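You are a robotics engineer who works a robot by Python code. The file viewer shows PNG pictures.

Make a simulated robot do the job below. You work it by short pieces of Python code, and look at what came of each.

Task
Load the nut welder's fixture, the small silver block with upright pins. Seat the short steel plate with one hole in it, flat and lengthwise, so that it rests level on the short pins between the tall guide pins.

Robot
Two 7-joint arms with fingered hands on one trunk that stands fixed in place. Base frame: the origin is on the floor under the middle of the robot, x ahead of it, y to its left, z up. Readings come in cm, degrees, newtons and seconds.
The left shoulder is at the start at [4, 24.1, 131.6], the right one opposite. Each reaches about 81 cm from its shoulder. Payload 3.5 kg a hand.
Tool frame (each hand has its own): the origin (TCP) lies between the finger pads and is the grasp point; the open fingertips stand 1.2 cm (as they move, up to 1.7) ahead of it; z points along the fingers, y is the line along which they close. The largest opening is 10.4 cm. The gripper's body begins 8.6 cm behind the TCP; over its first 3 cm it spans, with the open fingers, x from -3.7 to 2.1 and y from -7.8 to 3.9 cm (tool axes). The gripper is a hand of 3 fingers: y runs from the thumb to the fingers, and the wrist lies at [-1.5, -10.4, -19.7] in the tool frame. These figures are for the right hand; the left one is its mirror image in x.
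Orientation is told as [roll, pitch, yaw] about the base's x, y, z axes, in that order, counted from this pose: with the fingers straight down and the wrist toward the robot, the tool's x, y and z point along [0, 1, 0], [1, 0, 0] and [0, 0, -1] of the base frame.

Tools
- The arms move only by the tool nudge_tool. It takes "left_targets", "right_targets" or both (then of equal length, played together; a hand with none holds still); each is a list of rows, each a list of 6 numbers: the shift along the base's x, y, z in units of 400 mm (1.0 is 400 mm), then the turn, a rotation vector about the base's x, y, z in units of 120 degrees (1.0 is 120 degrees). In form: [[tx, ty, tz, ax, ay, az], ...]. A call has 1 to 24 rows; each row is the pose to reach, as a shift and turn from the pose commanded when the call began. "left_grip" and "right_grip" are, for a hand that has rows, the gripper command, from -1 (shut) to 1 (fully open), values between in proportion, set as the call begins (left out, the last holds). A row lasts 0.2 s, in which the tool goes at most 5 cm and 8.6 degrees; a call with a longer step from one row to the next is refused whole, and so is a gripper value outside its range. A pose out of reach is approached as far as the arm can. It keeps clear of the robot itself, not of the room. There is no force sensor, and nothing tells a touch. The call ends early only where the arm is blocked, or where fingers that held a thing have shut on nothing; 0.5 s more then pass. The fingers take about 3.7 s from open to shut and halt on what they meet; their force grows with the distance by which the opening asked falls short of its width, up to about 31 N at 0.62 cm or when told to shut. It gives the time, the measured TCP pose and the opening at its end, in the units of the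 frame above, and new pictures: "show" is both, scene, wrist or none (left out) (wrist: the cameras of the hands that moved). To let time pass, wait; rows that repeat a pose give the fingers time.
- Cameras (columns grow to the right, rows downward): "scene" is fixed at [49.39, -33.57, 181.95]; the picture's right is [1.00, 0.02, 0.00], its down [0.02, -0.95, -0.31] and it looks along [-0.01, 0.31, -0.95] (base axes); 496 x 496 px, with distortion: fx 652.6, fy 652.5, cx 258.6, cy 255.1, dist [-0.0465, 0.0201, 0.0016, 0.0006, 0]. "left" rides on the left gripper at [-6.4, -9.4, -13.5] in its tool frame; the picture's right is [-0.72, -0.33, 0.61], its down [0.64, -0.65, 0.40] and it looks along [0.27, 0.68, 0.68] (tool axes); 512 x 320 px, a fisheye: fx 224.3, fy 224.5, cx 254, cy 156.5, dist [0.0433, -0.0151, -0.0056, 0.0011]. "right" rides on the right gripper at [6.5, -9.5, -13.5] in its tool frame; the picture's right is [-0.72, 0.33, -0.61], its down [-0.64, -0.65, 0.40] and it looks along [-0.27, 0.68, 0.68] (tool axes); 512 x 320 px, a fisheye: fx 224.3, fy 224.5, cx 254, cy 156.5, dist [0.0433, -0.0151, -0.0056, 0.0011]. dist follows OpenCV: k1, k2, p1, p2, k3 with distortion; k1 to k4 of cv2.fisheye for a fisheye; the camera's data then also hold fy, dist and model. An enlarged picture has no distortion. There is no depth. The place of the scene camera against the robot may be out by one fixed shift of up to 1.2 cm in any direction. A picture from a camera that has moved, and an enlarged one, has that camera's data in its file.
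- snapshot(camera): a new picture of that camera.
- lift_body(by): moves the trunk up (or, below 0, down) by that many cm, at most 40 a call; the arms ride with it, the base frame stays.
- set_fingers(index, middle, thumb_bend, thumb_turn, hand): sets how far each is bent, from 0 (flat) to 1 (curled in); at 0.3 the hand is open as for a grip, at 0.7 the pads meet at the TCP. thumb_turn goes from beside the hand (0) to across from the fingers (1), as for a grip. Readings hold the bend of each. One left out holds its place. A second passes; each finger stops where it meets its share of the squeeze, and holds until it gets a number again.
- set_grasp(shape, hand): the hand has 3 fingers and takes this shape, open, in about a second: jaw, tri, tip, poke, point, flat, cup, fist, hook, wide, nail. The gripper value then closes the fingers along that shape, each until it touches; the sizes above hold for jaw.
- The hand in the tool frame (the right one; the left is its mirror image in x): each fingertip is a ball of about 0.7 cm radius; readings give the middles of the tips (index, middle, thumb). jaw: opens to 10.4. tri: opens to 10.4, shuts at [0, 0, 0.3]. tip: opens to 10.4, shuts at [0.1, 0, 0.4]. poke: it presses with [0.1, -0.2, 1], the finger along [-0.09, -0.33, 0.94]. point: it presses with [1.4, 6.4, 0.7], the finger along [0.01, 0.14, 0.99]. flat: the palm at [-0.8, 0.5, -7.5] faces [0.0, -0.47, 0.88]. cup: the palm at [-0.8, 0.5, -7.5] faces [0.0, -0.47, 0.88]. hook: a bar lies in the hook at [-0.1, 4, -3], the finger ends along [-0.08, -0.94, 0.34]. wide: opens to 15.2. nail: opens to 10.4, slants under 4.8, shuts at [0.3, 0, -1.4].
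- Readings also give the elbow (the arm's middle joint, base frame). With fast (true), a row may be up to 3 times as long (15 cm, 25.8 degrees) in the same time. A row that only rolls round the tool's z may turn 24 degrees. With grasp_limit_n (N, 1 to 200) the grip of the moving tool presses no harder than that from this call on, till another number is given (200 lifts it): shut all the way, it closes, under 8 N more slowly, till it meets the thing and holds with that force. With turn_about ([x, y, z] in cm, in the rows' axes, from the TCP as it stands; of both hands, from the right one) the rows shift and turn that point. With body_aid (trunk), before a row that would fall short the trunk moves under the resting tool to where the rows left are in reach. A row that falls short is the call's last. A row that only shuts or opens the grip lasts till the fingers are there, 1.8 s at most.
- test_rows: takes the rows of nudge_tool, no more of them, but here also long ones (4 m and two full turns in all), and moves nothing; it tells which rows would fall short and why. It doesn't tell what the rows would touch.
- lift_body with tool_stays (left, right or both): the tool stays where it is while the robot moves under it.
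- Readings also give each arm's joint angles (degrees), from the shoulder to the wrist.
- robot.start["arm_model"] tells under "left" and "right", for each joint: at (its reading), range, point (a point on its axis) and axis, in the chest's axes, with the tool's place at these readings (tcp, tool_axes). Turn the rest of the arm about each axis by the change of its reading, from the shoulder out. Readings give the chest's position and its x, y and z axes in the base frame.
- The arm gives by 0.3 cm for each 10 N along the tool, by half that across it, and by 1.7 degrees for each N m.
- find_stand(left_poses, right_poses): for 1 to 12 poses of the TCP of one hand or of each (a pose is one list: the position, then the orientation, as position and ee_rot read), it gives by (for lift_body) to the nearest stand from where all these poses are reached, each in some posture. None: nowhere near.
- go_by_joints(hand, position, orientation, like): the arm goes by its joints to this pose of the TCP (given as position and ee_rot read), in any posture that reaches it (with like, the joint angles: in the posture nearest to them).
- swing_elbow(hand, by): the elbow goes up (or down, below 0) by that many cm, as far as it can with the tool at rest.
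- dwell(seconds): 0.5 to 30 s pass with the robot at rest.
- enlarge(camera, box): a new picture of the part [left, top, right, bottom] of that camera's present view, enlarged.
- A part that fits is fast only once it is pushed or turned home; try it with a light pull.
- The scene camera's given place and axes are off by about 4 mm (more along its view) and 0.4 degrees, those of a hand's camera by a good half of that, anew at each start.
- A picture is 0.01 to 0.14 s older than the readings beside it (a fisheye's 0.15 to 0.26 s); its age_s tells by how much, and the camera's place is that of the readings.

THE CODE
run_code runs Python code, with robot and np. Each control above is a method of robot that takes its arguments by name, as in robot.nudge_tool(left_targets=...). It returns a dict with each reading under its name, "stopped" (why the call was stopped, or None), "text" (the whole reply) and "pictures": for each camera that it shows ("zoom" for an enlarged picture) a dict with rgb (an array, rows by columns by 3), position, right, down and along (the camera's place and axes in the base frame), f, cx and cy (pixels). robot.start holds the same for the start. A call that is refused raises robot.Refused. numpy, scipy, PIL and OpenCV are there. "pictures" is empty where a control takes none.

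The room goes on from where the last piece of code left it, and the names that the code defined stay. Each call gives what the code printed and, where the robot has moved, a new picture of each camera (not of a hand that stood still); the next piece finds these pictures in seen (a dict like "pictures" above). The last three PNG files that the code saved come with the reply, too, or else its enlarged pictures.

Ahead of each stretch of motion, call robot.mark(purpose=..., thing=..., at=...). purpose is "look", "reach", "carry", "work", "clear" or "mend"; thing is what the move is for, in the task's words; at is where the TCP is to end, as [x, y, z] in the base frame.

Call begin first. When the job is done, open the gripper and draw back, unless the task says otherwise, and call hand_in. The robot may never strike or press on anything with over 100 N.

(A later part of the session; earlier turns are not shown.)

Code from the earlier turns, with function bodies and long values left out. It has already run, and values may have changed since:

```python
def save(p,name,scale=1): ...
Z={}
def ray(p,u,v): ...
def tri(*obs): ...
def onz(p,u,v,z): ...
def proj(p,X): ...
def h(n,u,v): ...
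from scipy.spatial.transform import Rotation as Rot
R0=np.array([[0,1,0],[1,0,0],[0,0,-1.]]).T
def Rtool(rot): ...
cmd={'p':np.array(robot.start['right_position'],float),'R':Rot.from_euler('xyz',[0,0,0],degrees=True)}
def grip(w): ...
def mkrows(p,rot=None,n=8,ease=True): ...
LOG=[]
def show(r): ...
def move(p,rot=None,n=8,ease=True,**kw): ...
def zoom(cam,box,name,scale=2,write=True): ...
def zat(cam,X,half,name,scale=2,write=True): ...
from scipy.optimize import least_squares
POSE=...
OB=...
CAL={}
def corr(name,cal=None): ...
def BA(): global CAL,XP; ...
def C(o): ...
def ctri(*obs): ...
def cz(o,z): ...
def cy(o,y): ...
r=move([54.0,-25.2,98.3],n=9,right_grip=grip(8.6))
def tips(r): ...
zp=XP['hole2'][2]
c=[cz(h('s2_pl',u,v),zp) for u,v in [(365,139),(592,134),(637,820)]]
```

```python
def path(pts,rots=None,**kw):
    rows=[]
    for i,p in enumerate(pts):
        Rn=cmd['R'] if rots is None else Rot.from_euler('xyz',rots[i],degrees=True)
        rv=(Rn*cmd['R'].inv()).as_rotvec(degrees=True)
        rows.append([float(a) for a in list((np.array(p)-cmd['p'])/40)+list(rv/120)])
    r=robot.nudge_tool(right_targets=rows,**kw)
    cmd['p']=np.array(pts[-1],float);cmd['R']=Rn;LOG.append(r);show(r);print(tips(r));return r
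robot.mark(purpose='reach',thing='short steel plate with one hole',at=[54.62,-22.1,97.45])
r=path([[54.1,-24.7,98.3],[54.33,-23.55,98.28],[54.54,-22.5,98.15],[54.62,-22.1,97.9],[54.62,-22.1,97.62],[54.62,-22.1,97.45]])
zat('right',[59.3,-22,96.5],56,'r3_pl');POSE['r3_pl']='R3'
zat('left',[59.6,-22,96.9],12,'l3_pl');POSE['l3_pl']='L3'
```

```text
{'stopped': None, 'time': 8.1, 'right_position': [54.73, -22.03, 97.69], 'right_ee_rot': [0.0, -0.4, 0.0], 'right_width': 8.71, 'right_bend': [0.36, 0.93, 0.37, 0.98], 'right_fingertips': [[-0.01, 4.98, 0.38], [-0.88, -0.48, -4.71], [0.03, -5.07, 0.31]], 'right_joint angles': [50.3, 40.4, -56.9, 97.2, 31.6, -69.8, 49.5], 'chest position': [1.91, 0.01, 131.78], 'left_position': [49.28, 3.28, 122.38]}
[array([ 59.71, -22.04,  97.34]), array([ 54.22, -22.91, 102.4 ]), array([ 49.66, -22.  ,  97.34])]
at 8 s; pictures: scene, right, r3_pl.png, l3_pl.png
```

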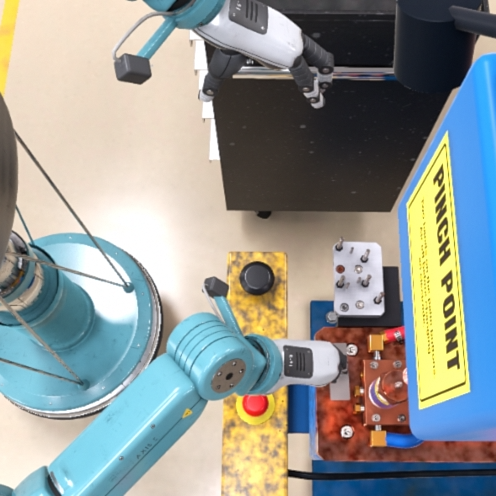

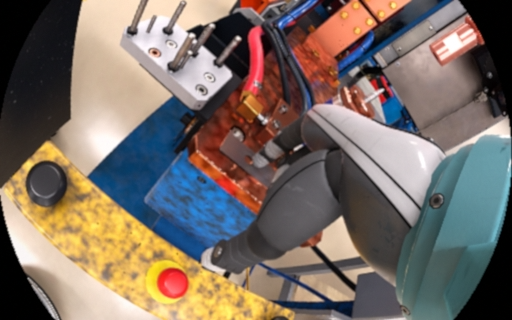

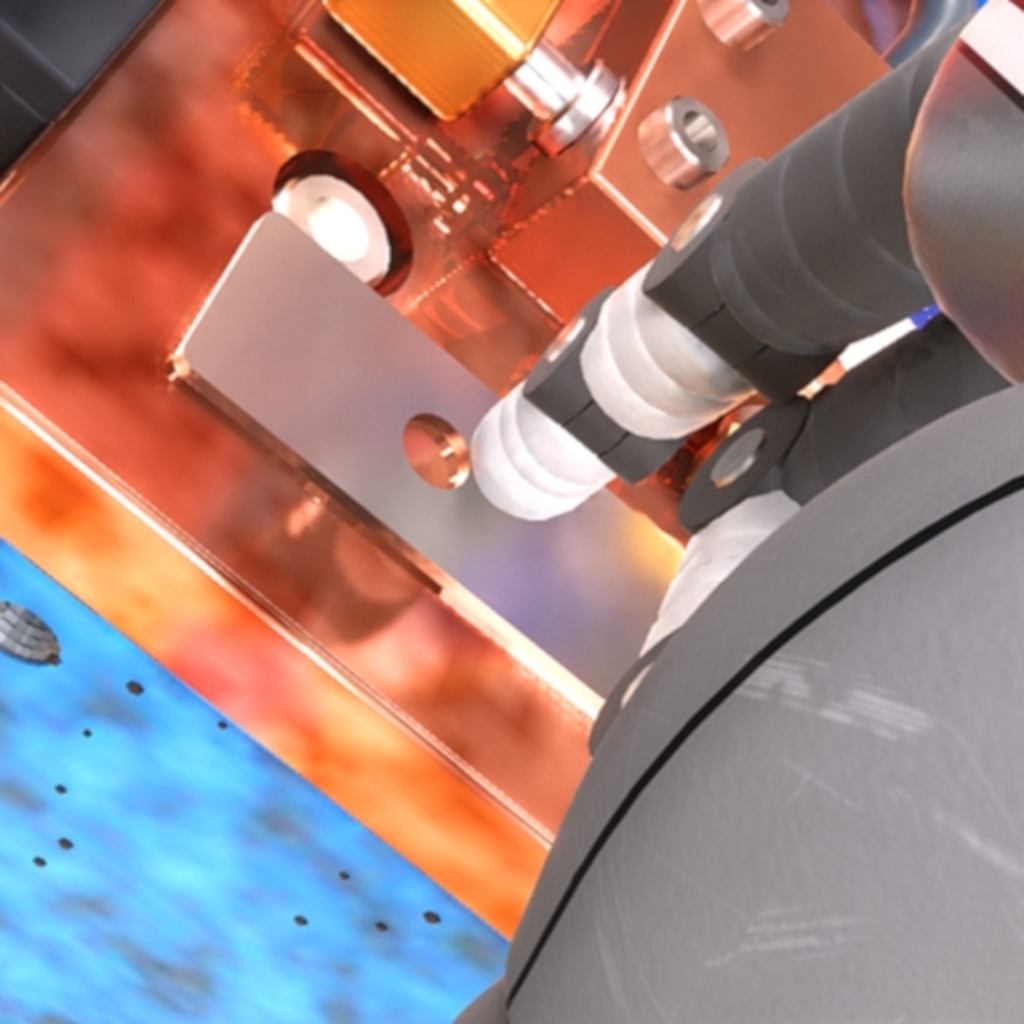

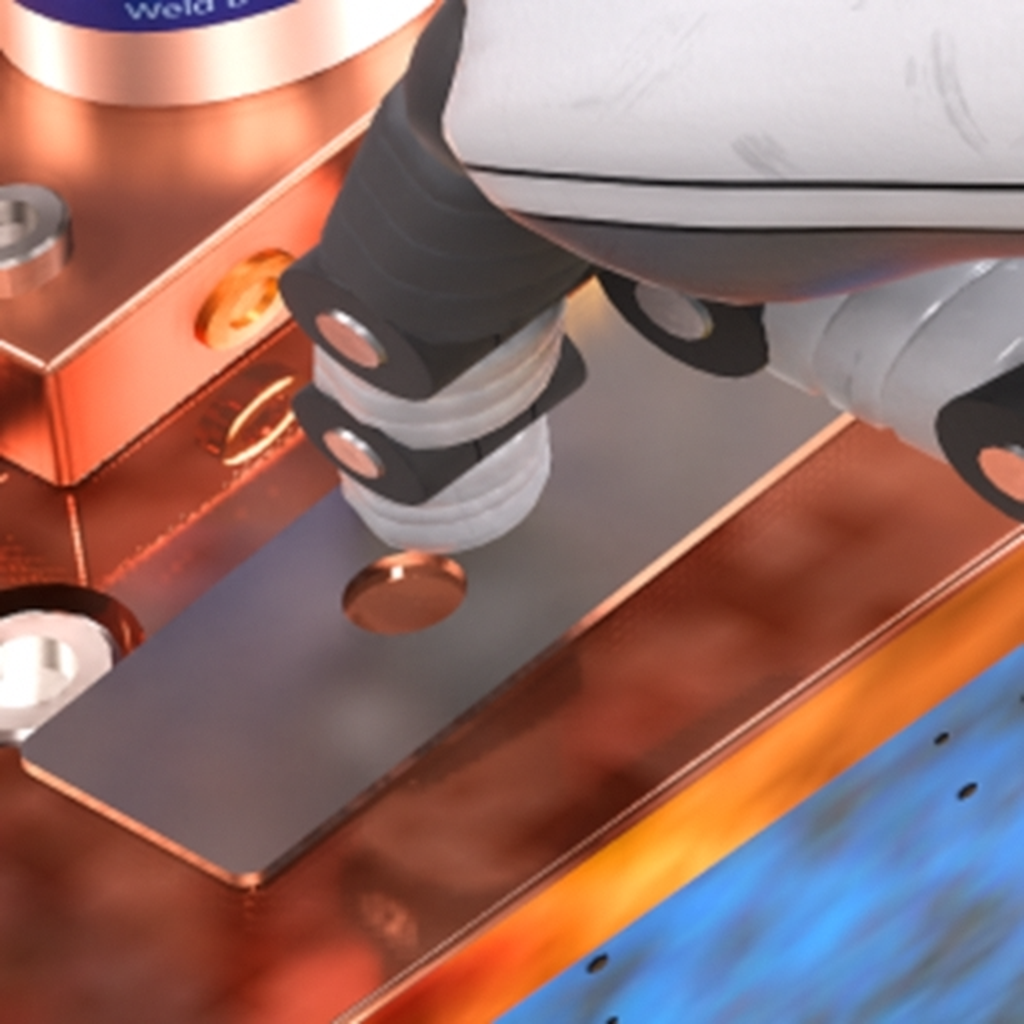

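```python
robot.mark(purpose='work',thing='short steel plate with one hole (slide it clear of the electrode block)',at=[52.82,-19.5,97.45])
r=move([52.82,-19.5,97.45],n=7);print(tips(r))
zat('right',[57.8,-19.4,96.5],56,'r4_pl');POSE['r4_pl']='R4'
zat('left',[57.8,-19.4,96.5],24,'l4_pl');POSE['l4_pl']='L4'
zat('scene',[58.5,-19.4,96.5],41,'s4_pl');POSE['s4_pl']='S'
```

```text
{'stopped': None, 'time': 9.9, 'right_position': [52.87, -19.56, 97.74], 'right_ee_rot': [0.0, -0.5, -0.1], 'right_width': 8.57, 'right_bend': [0.37, 0.93, 0.37, 0.98], 'right_fingertips': [[0.03, 4.97, 0.41], [-0.88, -0.48, -4.71], [0.03, -5.07, 0.31]], 'right_joint angles': [49.0, 38.9, -57.6, 101.8, 28.2, -73.7, 53.6], 'chest position': [1.93, 0.01, 131.78], 'left_position': [49.3, 3.28, 122.38]}
[array([ 57.84, -19.54,  97.37]), array([ 52.35, -20.44, 102.45]), array([ 47.8 , -19.52,  97.39])]
at 10 s; pictures: scene, right, r4_pl.png, l4_pl.png, s4_pl.png
```

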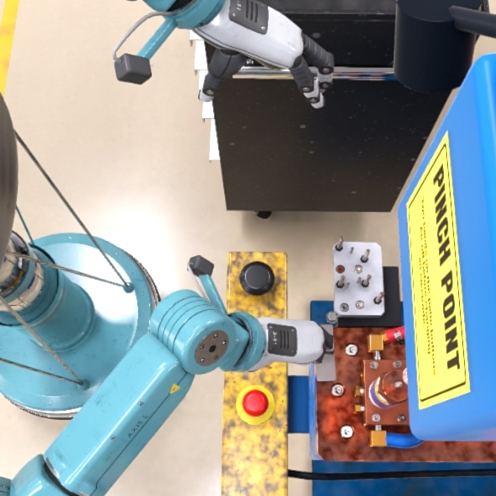

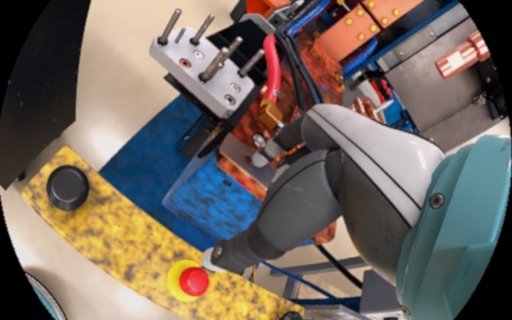

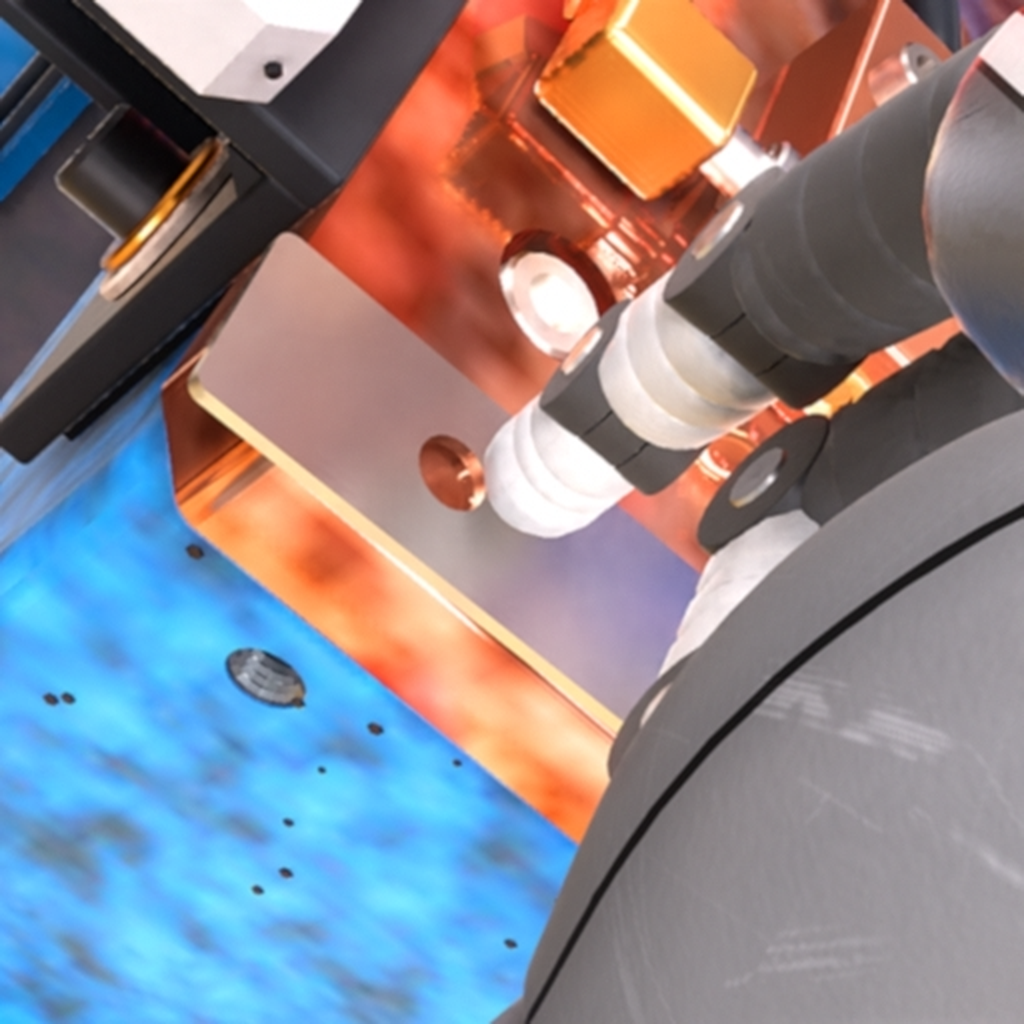

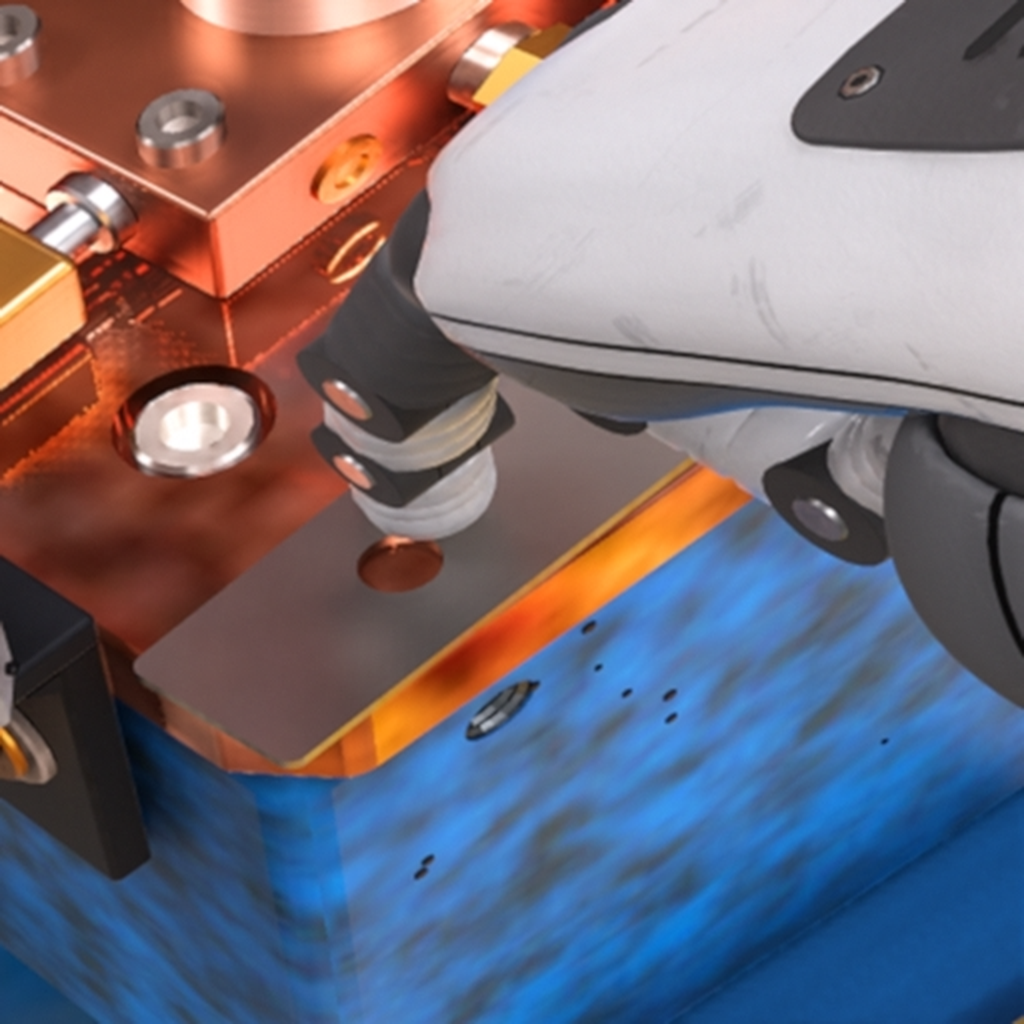

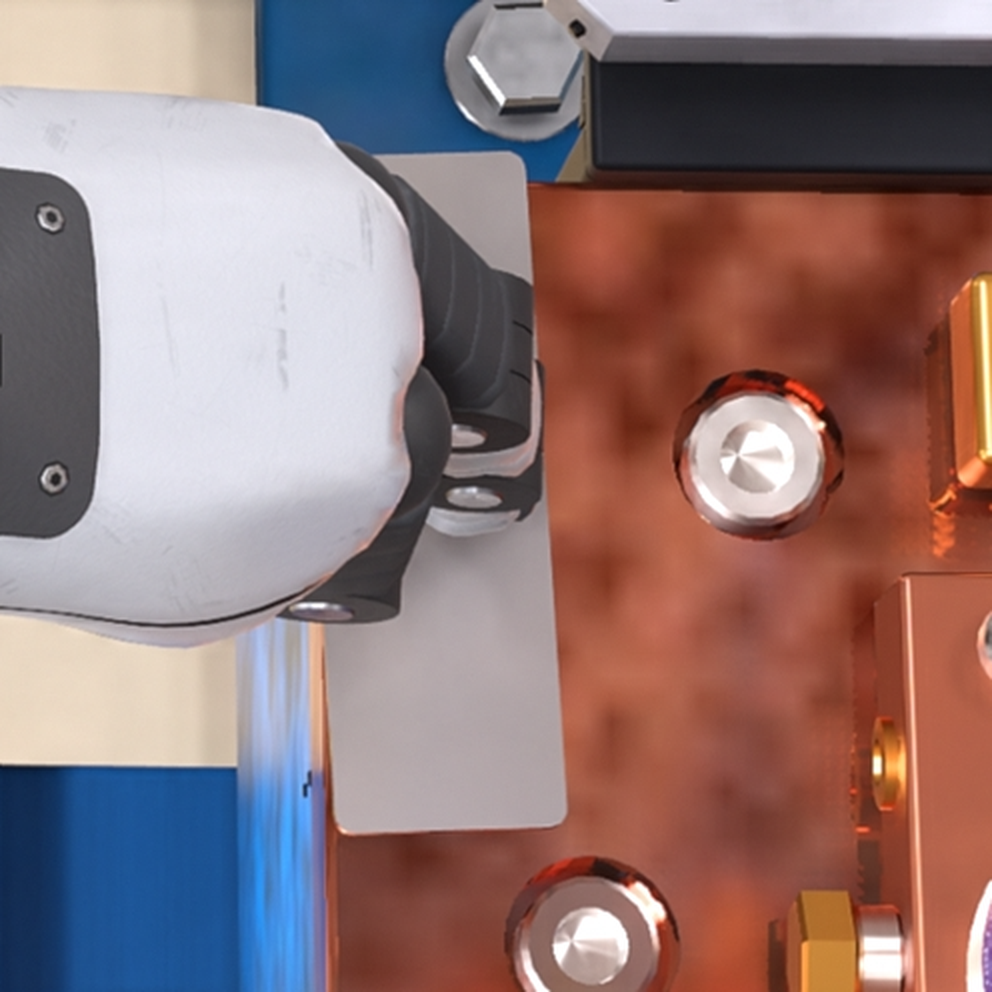

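```python
c=[cz(h('s4_pl',u,v),96.54) for u,v in [(524,151),(568,825),(336,834)]]
pc=(c[0]+c[2])/2; yaw=np.degrees(np.arctan2(c[1][0]-c[0][0],c[0][1]-c[1][1]));print(c,pc,yaw,ctri(h('r4_pl',453,472),h('l4_pl',401,564)))
robot.mark(purpose='reach',thing='short steel plate with one hole',at=[float(pc[0]),float(pc[1]-0.15),95.8])
r=path([[52.82,-19.5,97.9],[52.9,-19.5,98.3]])
p0=cmd['p'].copy();p1=np.array([pc[0],pc[1]-0.15,97.0]);n=12
P=[];Rr=[]
for i in range(1,n+1):
    s=i/n;e=s*s*(3-2*s);t=max(0,(i-8)/4);ez=t*t*(3-2*t)
    P.append([*(p0[:2]+(p1[:2]-p0[:2])*e),p0[2]+(p1[2]-p0[2])*ez]);Rr.append([0,0,yaw*e])
r=path(P,Rr,right_grip=grip(3.0))
zat('right',[57.8,-19.4,97],56,'r5_pl');POSE['r5_pl']='R5'
zat('left',[58.8,-19.4,97],24,'l5_pl');POSE['l5_pl']='L5'
zat('scene',[60.5,-19.4,96.5],41,'s5_pl');POSE['s5_pl']='S'
```

```text
[array([ 58.86, -15.7 ,  96.54]), array([ 59.19, -23.11,  96.54]), array([ 56.67, -23.24,  96.54])] [ 57.77 -19.47  96.54] 2.482999530180001 (array([ 57.63, -18.63,  96.82]), [0.05, 0.05])
{'stopped': None, 'time': 10.7, 'right_position': [52.82, -19.47, 98.26], 'right_ee_rot': [0.0, 0.0, 0.0], 'right_width': 8.55, 'right_bend': [0.37, 0.93, 0.37, 0.98], 'right_fingertips': [[-0.05, 4.94, 0.45], [-0.88, -0.48, -4.71], [0.03, -5.07, 0.31]], 'right_joint angles': [49.6, 39.0, -57.2, 102.4, 29.3, -75.0, 53.2], 'chest position': [1.94, 0.01, 131.78], 'left_position': [49.31, 3.28, 122.38]}
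[array([ 57.76, -19.52,  97.81]), array([ 52.34, -20.35, 102.97]), array([ 47.75, -19.44,  97.95])]
{'stopped': None, 'time': 13.4, 'right_position': [57.8, -19.74, 96.94], 'right_ee_rot': [-0.1, -0.1, 2.3], 'right_width': 2.92, 'right_bend': [0.7, 0.93, 0.5, 1.0], 'right_fingertips': [[0.23, 2.21, -1.41], [-0.88, -0.48, -4.71], [0.19, -2.31, -1.57]], 'right_joint angles': [54.0, 34.2, -58.8, 87.6, 32.5, -66.8, 45.4], 'chest position': [1.95, 0.01, 131.74], 'left_position': [49.31, 3.28, 122.38]}
[array([ 60.  , -19.42,  98.35]), array([ 57.35, -20.63, 101.65]), array([ 55.48, -19.64,  98.51])]
at 13 s; pictures: scene, right, r5_pl.png, l5_pl.png, s5_pl.png
```

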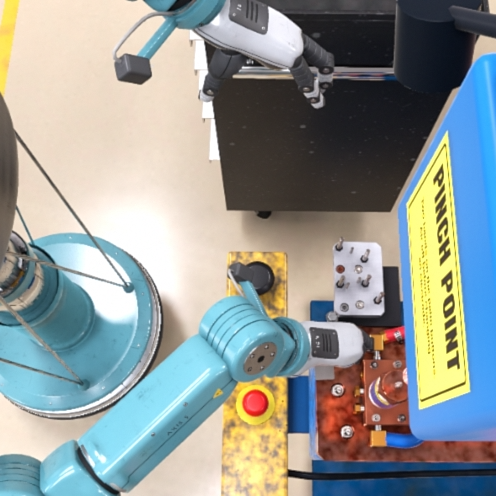

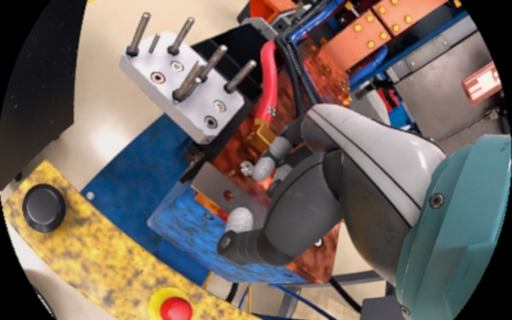

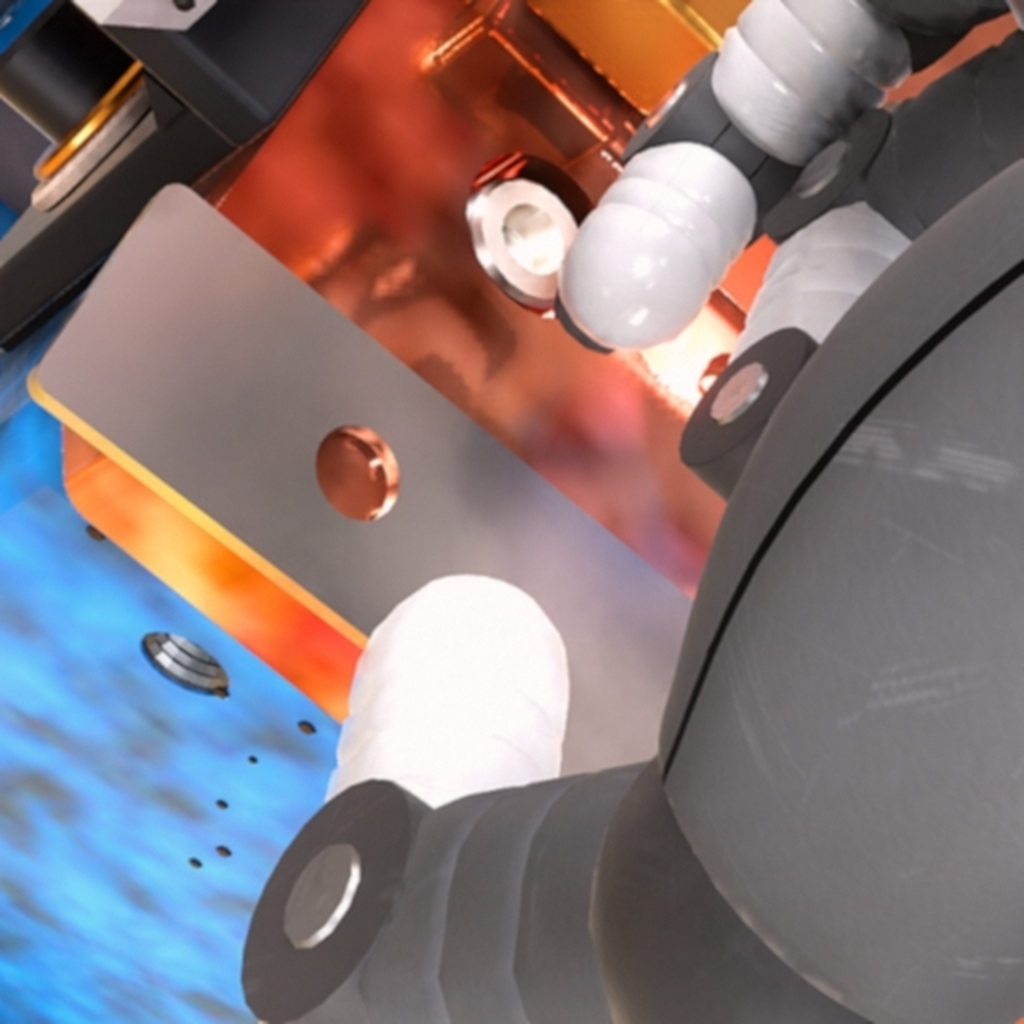

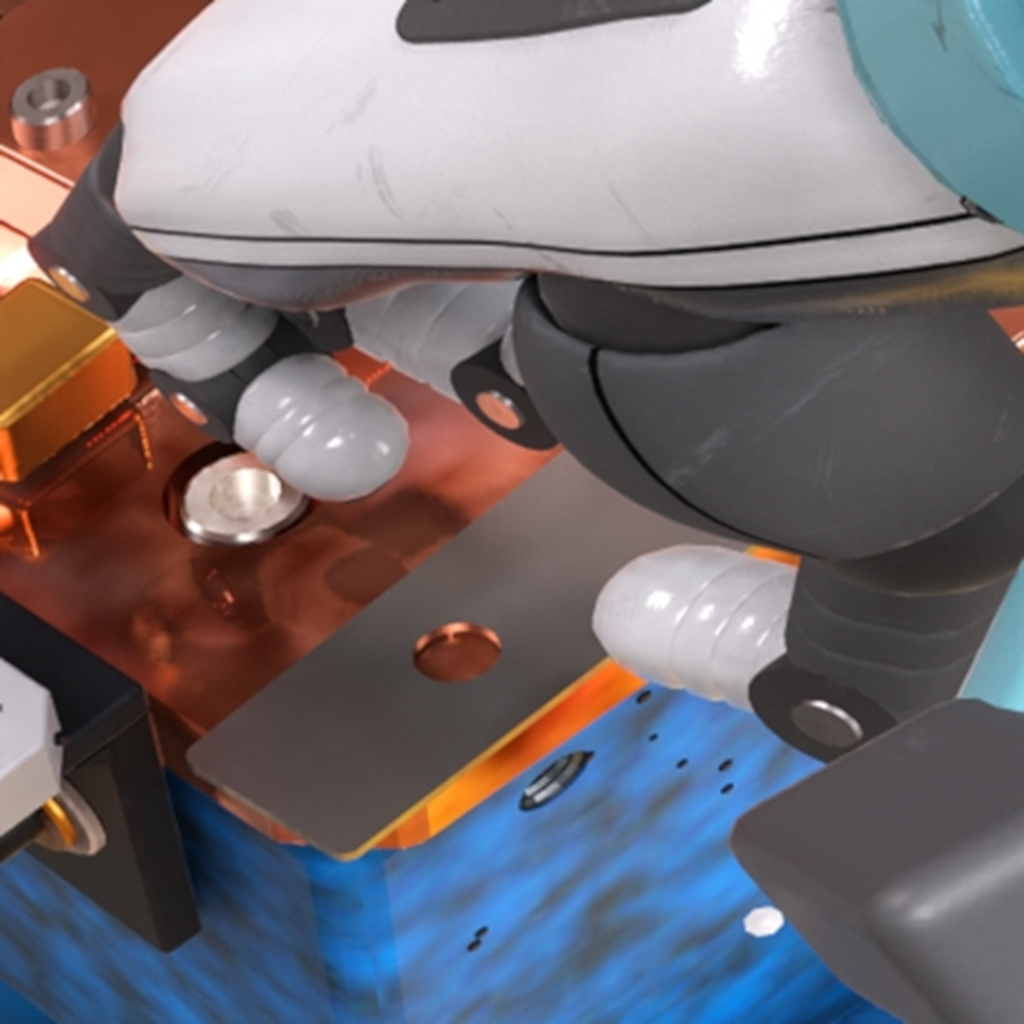

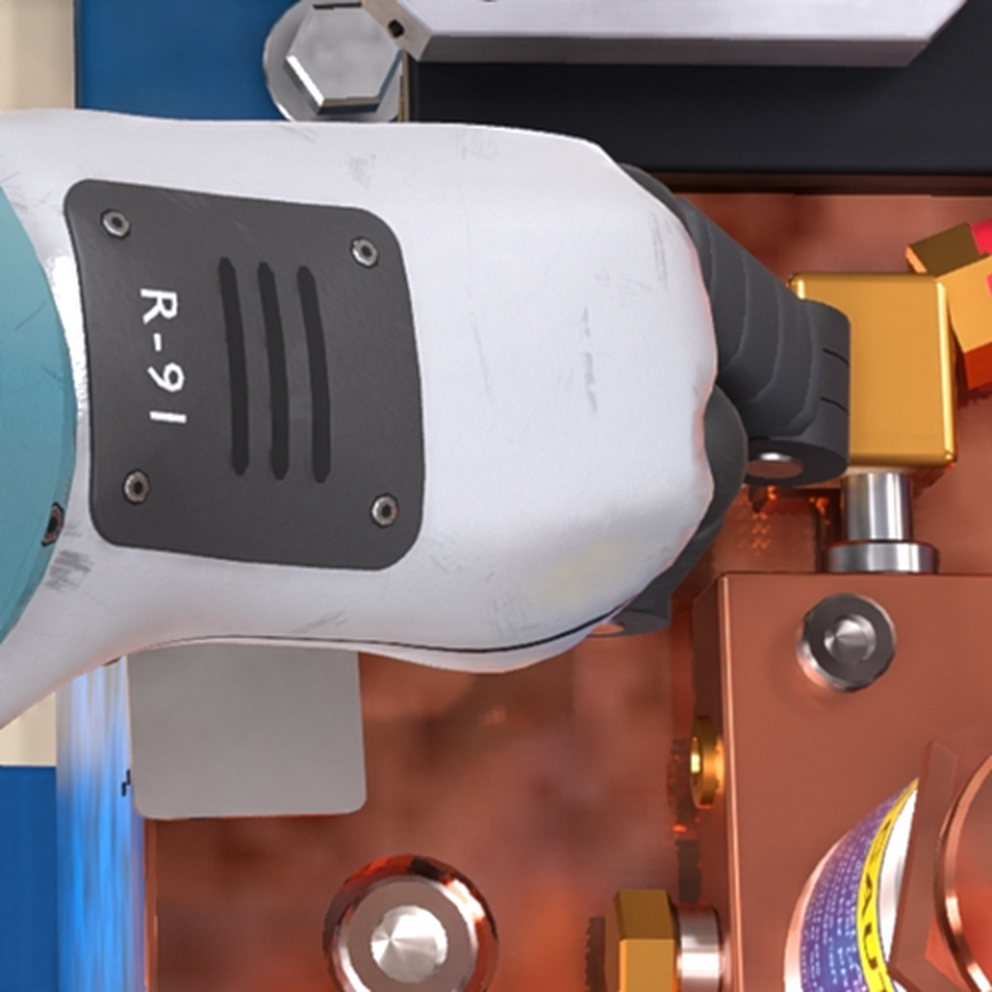

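```python
OB['hole5']=[h('r5_pl',358,473),h('l5_pl',458,652)]
OB['d7']+=[h('r5_pl',306,727),h('l5_pl',643,696)]
OB['d8']=[h('r5_pl',223,851),h('l5_pl',726,765),h('r2_pl2',123,881),h('l2_pl2',597,899)]
OB['d9']=[h('r5_pl',195,863),h('l5_pl',727,789),h('r2_pl2',102,903),h('l2_pl2',599,922)]
OB['iDIP5']=[h('r5_pl',665,103),h('l5_pl',185,410)]
OB['mDIP5']=[h('r5_pl',735,392),h('l5_pl',496,411)]
OB['tIP5']=[h('r5_pl',319,893),h('l5_pl',826,726)]
zat('right',[61.5,-9.5,99.5],72,'r5_fx');POSE['r5_fx']='R5'
zat('left',[61.5,-9.5,99.5],32,'l5_fx');POSE['l5_fx']='L5'
for k in ('hole5','iDIP5','mDIP5','tIP5','d7'): print(k,ctri(*OB[k][-2:]))
c=[cz(h('s5_pl',u,v),96.54) for u,v in [(358,655),(367,813),(136,820),(128,660)]];print(c)
print([cz(h('r5_pl',u,v),96.54) for u,v in [(172,174),(693,600),(30,380),(368,637)]])
print(cy(h('l5_pl',68,283),-18.45))
for n in ('r5_fx','l5_fx'): print(n,{k:((proj(corr(n),XP[k])+.5)*2-.5).round(0).tolist() for k in ('T1','T2','T3','T4','T5','S1','red','b1','b2','b3')})
```

```text
Traceback (most recent call last):
  File "code27", line 9, in <module>
    zat('right',[61.5,-9.5,99.5],72,'r5_fx');POSE['r5_fx']='R5'
    ~~~^^^^^^^^^^^^^^^^^^^^^^^^^^^^^^^^^^^^^
  File "code11", line 5, in zat
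    return zoom(cam,[u-half,v-half,u+half,v+half],name,scale,write)
  File "code10", line 3, in zoom
    r=robot.enlarge(camera=cam,box=[int(round(b)) for b in box]); p=r['pictures']['zoom']; Z[name]=p
Refused: -5 is not a number from 0 to 320
at 13 s; pictures: none, as the robot has not moved
```

```python
def zat(cam,X,half,name,scale=2,write=True):
    p=robot.snapshot(camera=cam)['pictures'][cam]
    u,v=proj(p,X);H,W=p['rgb'].shape[:2]
    u=min(max(u,half),W-half);v=min(max(v,half),H-half)
    return zoom(cam,[u-half,v-half,u+half,v+half],name,scale,write)
zat('right',[61.5,-9.5,99.5],72,'r5_fx');POSE['r5_fx']='R5'
zat('left',[61.5,-9.5,99.5],32,'l5_fx');POSE['l5_fx']='L5'
for k in ('hole5','iDIP5','mDIP5','tIP5','d7'): print(k,ctri(*OB[k][-2:]))
c=[cz(h('s5_pl',u,v),96.54) for u,v in [(358,655),(367,813),(136,820),(128,660)]];print(c)
print([cz(h('r5_pl',u,v),96.54) for u,v in [(172,174),(693,600),(30,380),(368,637)]])
print(cy(h('l5_pl',68,283),-18.45))
for n in ('r5_fx','l5_fx'): print(n,{k:((proj(corr(n),XP[k])+.5)*2-.5).round(0).tolist() for k in ('T1','T2','T3','T4','T5','S1','red','b1','b2','b3')})
```

```text
hole5 (array([ 57.55, -18.5 ,  96.38]), [0.07, 0.07])
iDIP5 (array([ 61.66, -18.58,  98.51]), [0.04, 0.04])
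mDIP5 (array([ 58.26, -19.85,  99.73]), [0.04, 0.04])
tIP5 (array([ 53.22, -18.93,  98.76]), [0.04, 0.04])
d7 (array([ 57.03, -20.52,  93.08]), [0.08, 0.08])
[array([ 58.91, -21.28,  96.54]), array([ 58.97, -22.99,  96.54]), array([ 56.47, -23.1 ,  96.54]), array([ 56.4 , -21.37,  96.54])]
[array([ 58.54, -15.44,  96.54]), array([ 58.82, -22.07,  96.54]), array([ 56.06, -15.57,  96.54]), array([ 56.22, -19.2 ,  96.54])]
[ 63.1  -18.45 100.54]
r5_fx {'T1': [285.0, 173.0], 'T2': [595.0, 266.0], 'T3': [673.0, 568.0], 'T4': [796.0, 483.0], 'T5': [957.0, 580.0], 'S1': [389.0, 355.0], 'red': [419.0, 642.0], 'b1': [530.0, 584.0], 'b2': [780.0, 824.0], 'b3': [735.0, 909.0]}
l5_fx {'T1': [234.0, 707.0], 'T2': [178.0, 478.0], 'T3': [578.0, 439.0], 'T4': [390.0, 306.0], 'T5': [456.0, 130.0], 'S1': [241.0, 665.0], 'red': [496.0, 678.0], 'b1': [378.0, 574.0], 'b2': [674.0, 338.0], 'b3': [814.0, 400.0]}
at 13 s; pictures: r5_fx.png, l5_fx.png
```

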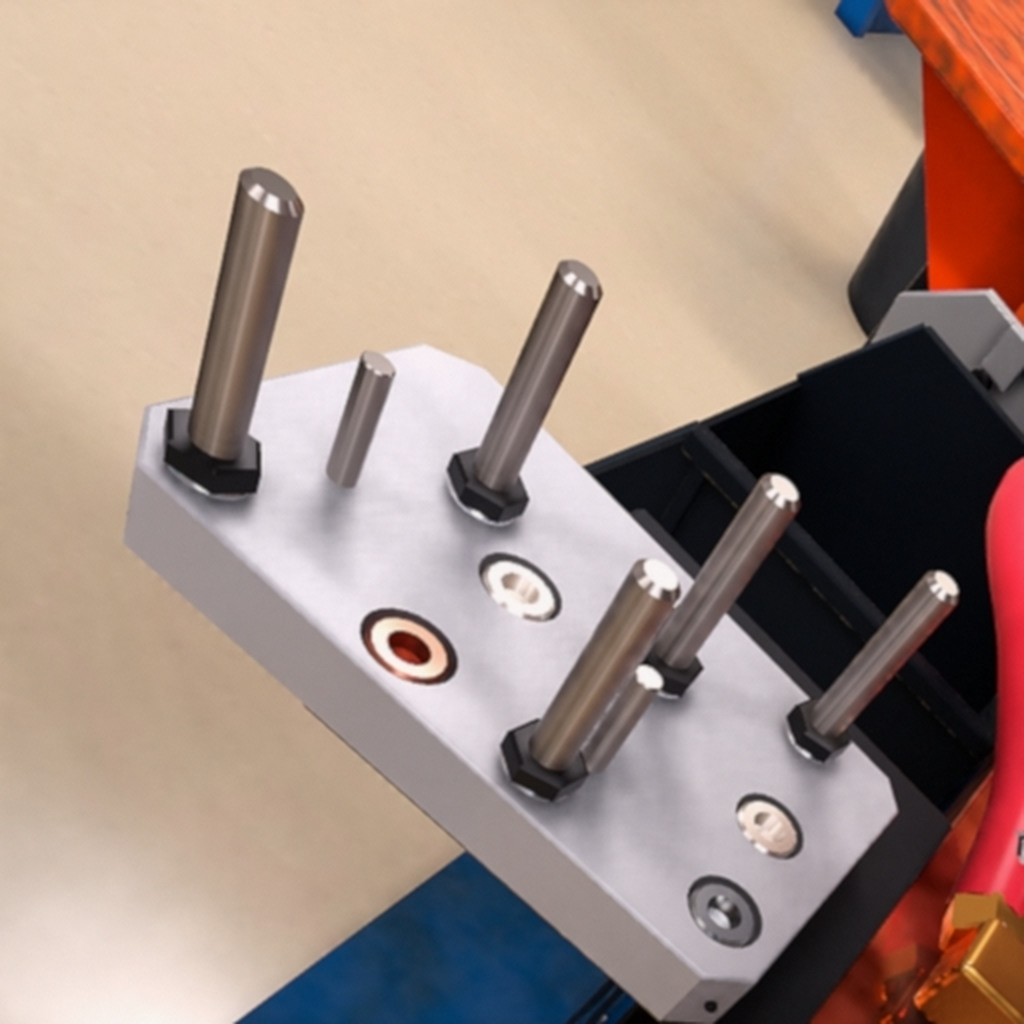

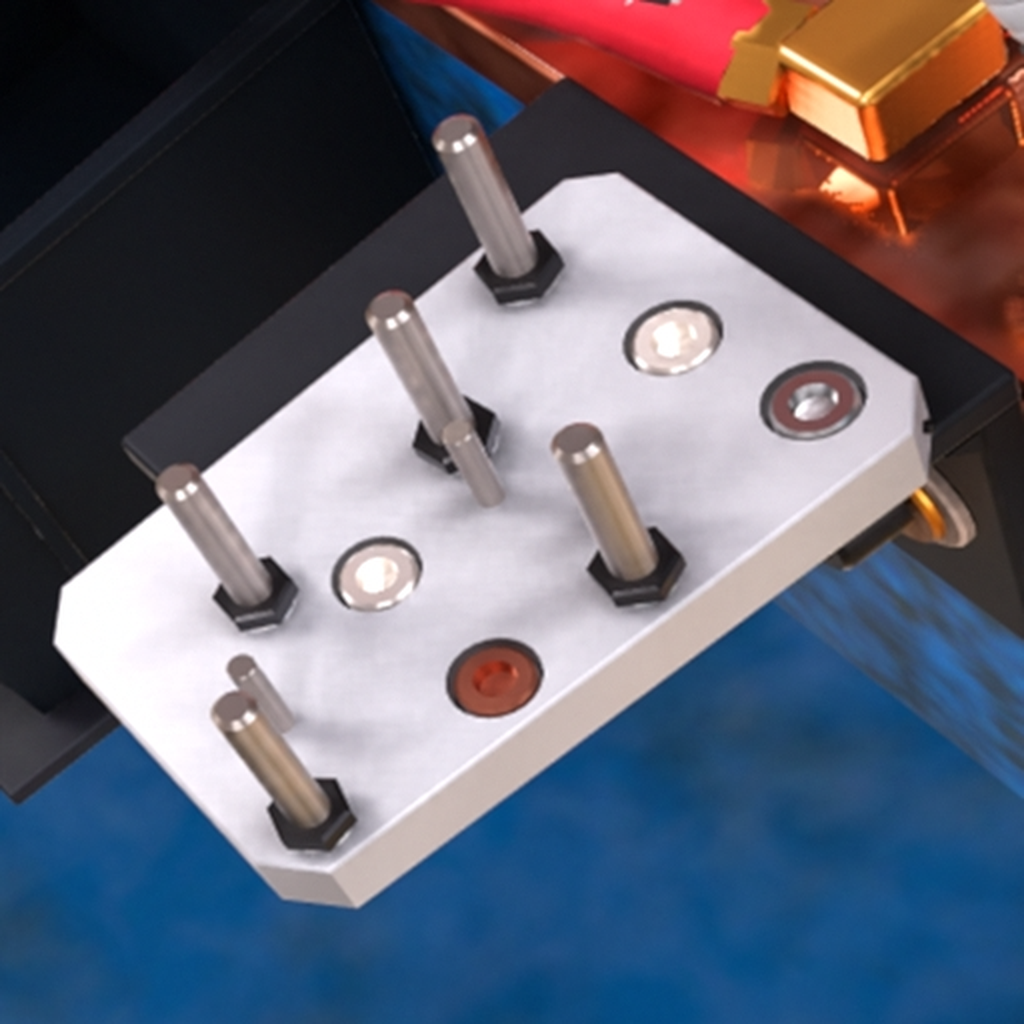

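```python
def pnp(ps,obs,verbose=True):
    def res(v):
        cal=dict(CAL);cal[ps]=v
        return np.concatenate([(proj(corr(o[0],cal),XP[k])-o[1:])/0.7 for k,o in obs]+[v/[.2,.2,.2,.4,.4,.4]])
    s=least_squares(res,np.zeros(6));CAL[ps]=s.x
    if verbose: print(ps,s.x,'res',np.linalg.norm(s.fun[:-6].reshape(-1,2),axis=1)*.7)
XP['d8']=ctri(*OB['d8'][1:])[0];XP['d9']=ctri(*OB['d9'][1:])[0]
o5=[('T1',h('r5_fx',270,182)),('T2',h('r5_fx',580,272)),('T3',h('r5_fx',659,575)),('T4',h('r5_fx',781,488)),('T5',h('r5_fx',942,584)),('S1',h('r5_fx',377,363)),('S2',h('r5_fx',650,677)),
('red',h('r5_fx',409,647)),('b1',h('r5_fx',520,587)),('b2',h('r5_fx',769,826)),('b3',h('r5_fx',724,912)),('dot',h('r5_fx',710,1006)),('d7',h('r5_pl',306,727)),('d8',h('r5_pl',223,851)),('d9',h('r5_pl',195,863))]
pnp('R5',o5)
def truepose(name,pos,rot):
    p=Z[name];q=corr(name)
    M=np.array([p['right'],p['down'],p['along']]).T
    cal={k:v for k,v in CAL.items() if k in 'SLR'};q0=corr(name,cal)
    M0=np.array([q0['right'],q0['down'],q0['along']]).T;M1=np.array([q['right'],q['down'],q['along']]).T
    D=Rot.from_matrix(M1@np.linalg.inv(M0)).as_matrix()
    P=q['position']+D@(np.array(pos)-q0['position']);Rt=D@Rtool(rot)
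    return P,Rt
P5,Rt5=truepose('r5_pl',r['right_position'],r['right_ee_rot'])
print(P5,Rot.from_matrix(Rt5@R0.T).as_euler('xyz',degrees=True),[P5+Rt5@np.array(t) for t in r['right_fingertips']])
for k in ('hole5','iDIP5','mDIP5','tIP5','d7'):
    X,e=ctri(*OB[k][-2:]);print(k,X,e,Rt5.T@(X-P5))
print([cz(h('r5_pl',u,v),96.54) for u,v in [(172,174),(693,600),(30,380),(368,637)]])
print('mDIP tool at R1',R0.T@(XP['mDIP']-np.array([54.98,-25.03,103.96])))
print('ball',ctri(h('r5_pl',634,277),h('l5_pl',338,441)))
```

```text
R5 [ 0.13 -0.07 -0.13 -0.2   0.17  0.14] res [0.73 0.47 0.4  0.71 0.88 0.62 0.72 0.48 0.68 0.28 0.36 0.12 0.29 0.12 0.17]
[ 57.77 -19.82  97.14] [-0.17 -0.1   2.01] [array([ 59.97, -19.51,  98.55]), array([ 57.31, -20.71, 101.85]), array([ 55.45, -19.71,  98.71])]
hole5 [ 57.51 -18.52  96.56] [0.01, 0.01] [ 1.32 -0.22  0.58]
iDIP5 [ 61.52 -18.56  98.78] [0.05, 0.05] [ 1.12  3.79 -1.63]
mDIP5 [ 58.06 -19.75 100.11] [0.03, 0.03] [ 0.06  0.29 -2.97]
tIP5 [ 52.78 -18.49  99.92] [0.02, 0.02] [ 1.5  -4.94 -2.79]
d7 [ 57.01 -20.56  93.18] [0.0, 0.0] [-0.69 -0.79  3.96]
[array([ 58.68, -15.55,  96.54]), array([ 58.94, -22.28,  96.54]), array([ 56.17, -15.67,  96.54]), array([ 56.31, -19.36,  96.54])]
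mDIP tool at R1 [-0.19  0.5  -3.  ]
ball (array([ 60.07, -19.37,  98.21]), [0.01, 0.01])
at 13 s; pictures: none, as the robot has not moved
```

```python
print(cmd['p'])
robot.mark(purpose='reach',thing='short steel plate with one hole',at=[57.7,-19.4,95.6])
r=path([[57.74,-19.5,96.7],[57.7,-19.4,96.2],[57.7,-19.4,95.82],[57.7,-19.4,95.6]])
zat('right',[57.6,-18.6,96.5],60,'r6_pl');POSE['r6_pl']='R6'
zat('right',[61.5,-9.5,99.5],72,'r6_fx');POSE['r6_fx']='R6'
zat('left',[58.2,-19.4,97],22,'l6_pl');POSE['l6_pl']='L6'
```

```text
[ 57.77 -19.62  97.  ]
{'stopped': None, 'time': 14.5, 'right_position': [57.7, -19.41, 95.85], 'right_ee_rot': [-0.1, -0.3, 2.3], 'right_width': 2.95, 'right_bend': [0.71, 0.93, 0.5, 1.0], 'right_fingertips': [[0.23, 2.21, -1.41], [-0.88, -0.48, -4.71], [0.19, -2.31, -1.57]], 'right_joint angles': [53.0, 33.3, -59.2, 86.2, 31.2, -65.3, 45.7], 'chest position': [1.93, 0.01, 131.74], 'left_position': [49.29, 3.28, 122.39]}
[array([ 59.89, -19.09,  97.27]), array([ 57.23, -20.3 , 100.56]), array([ 55.38, -19.31,  97.41])]
at 14 s; pictures: scene, right, r6_pl.png, r6_fx.png, l6_pl.png
```

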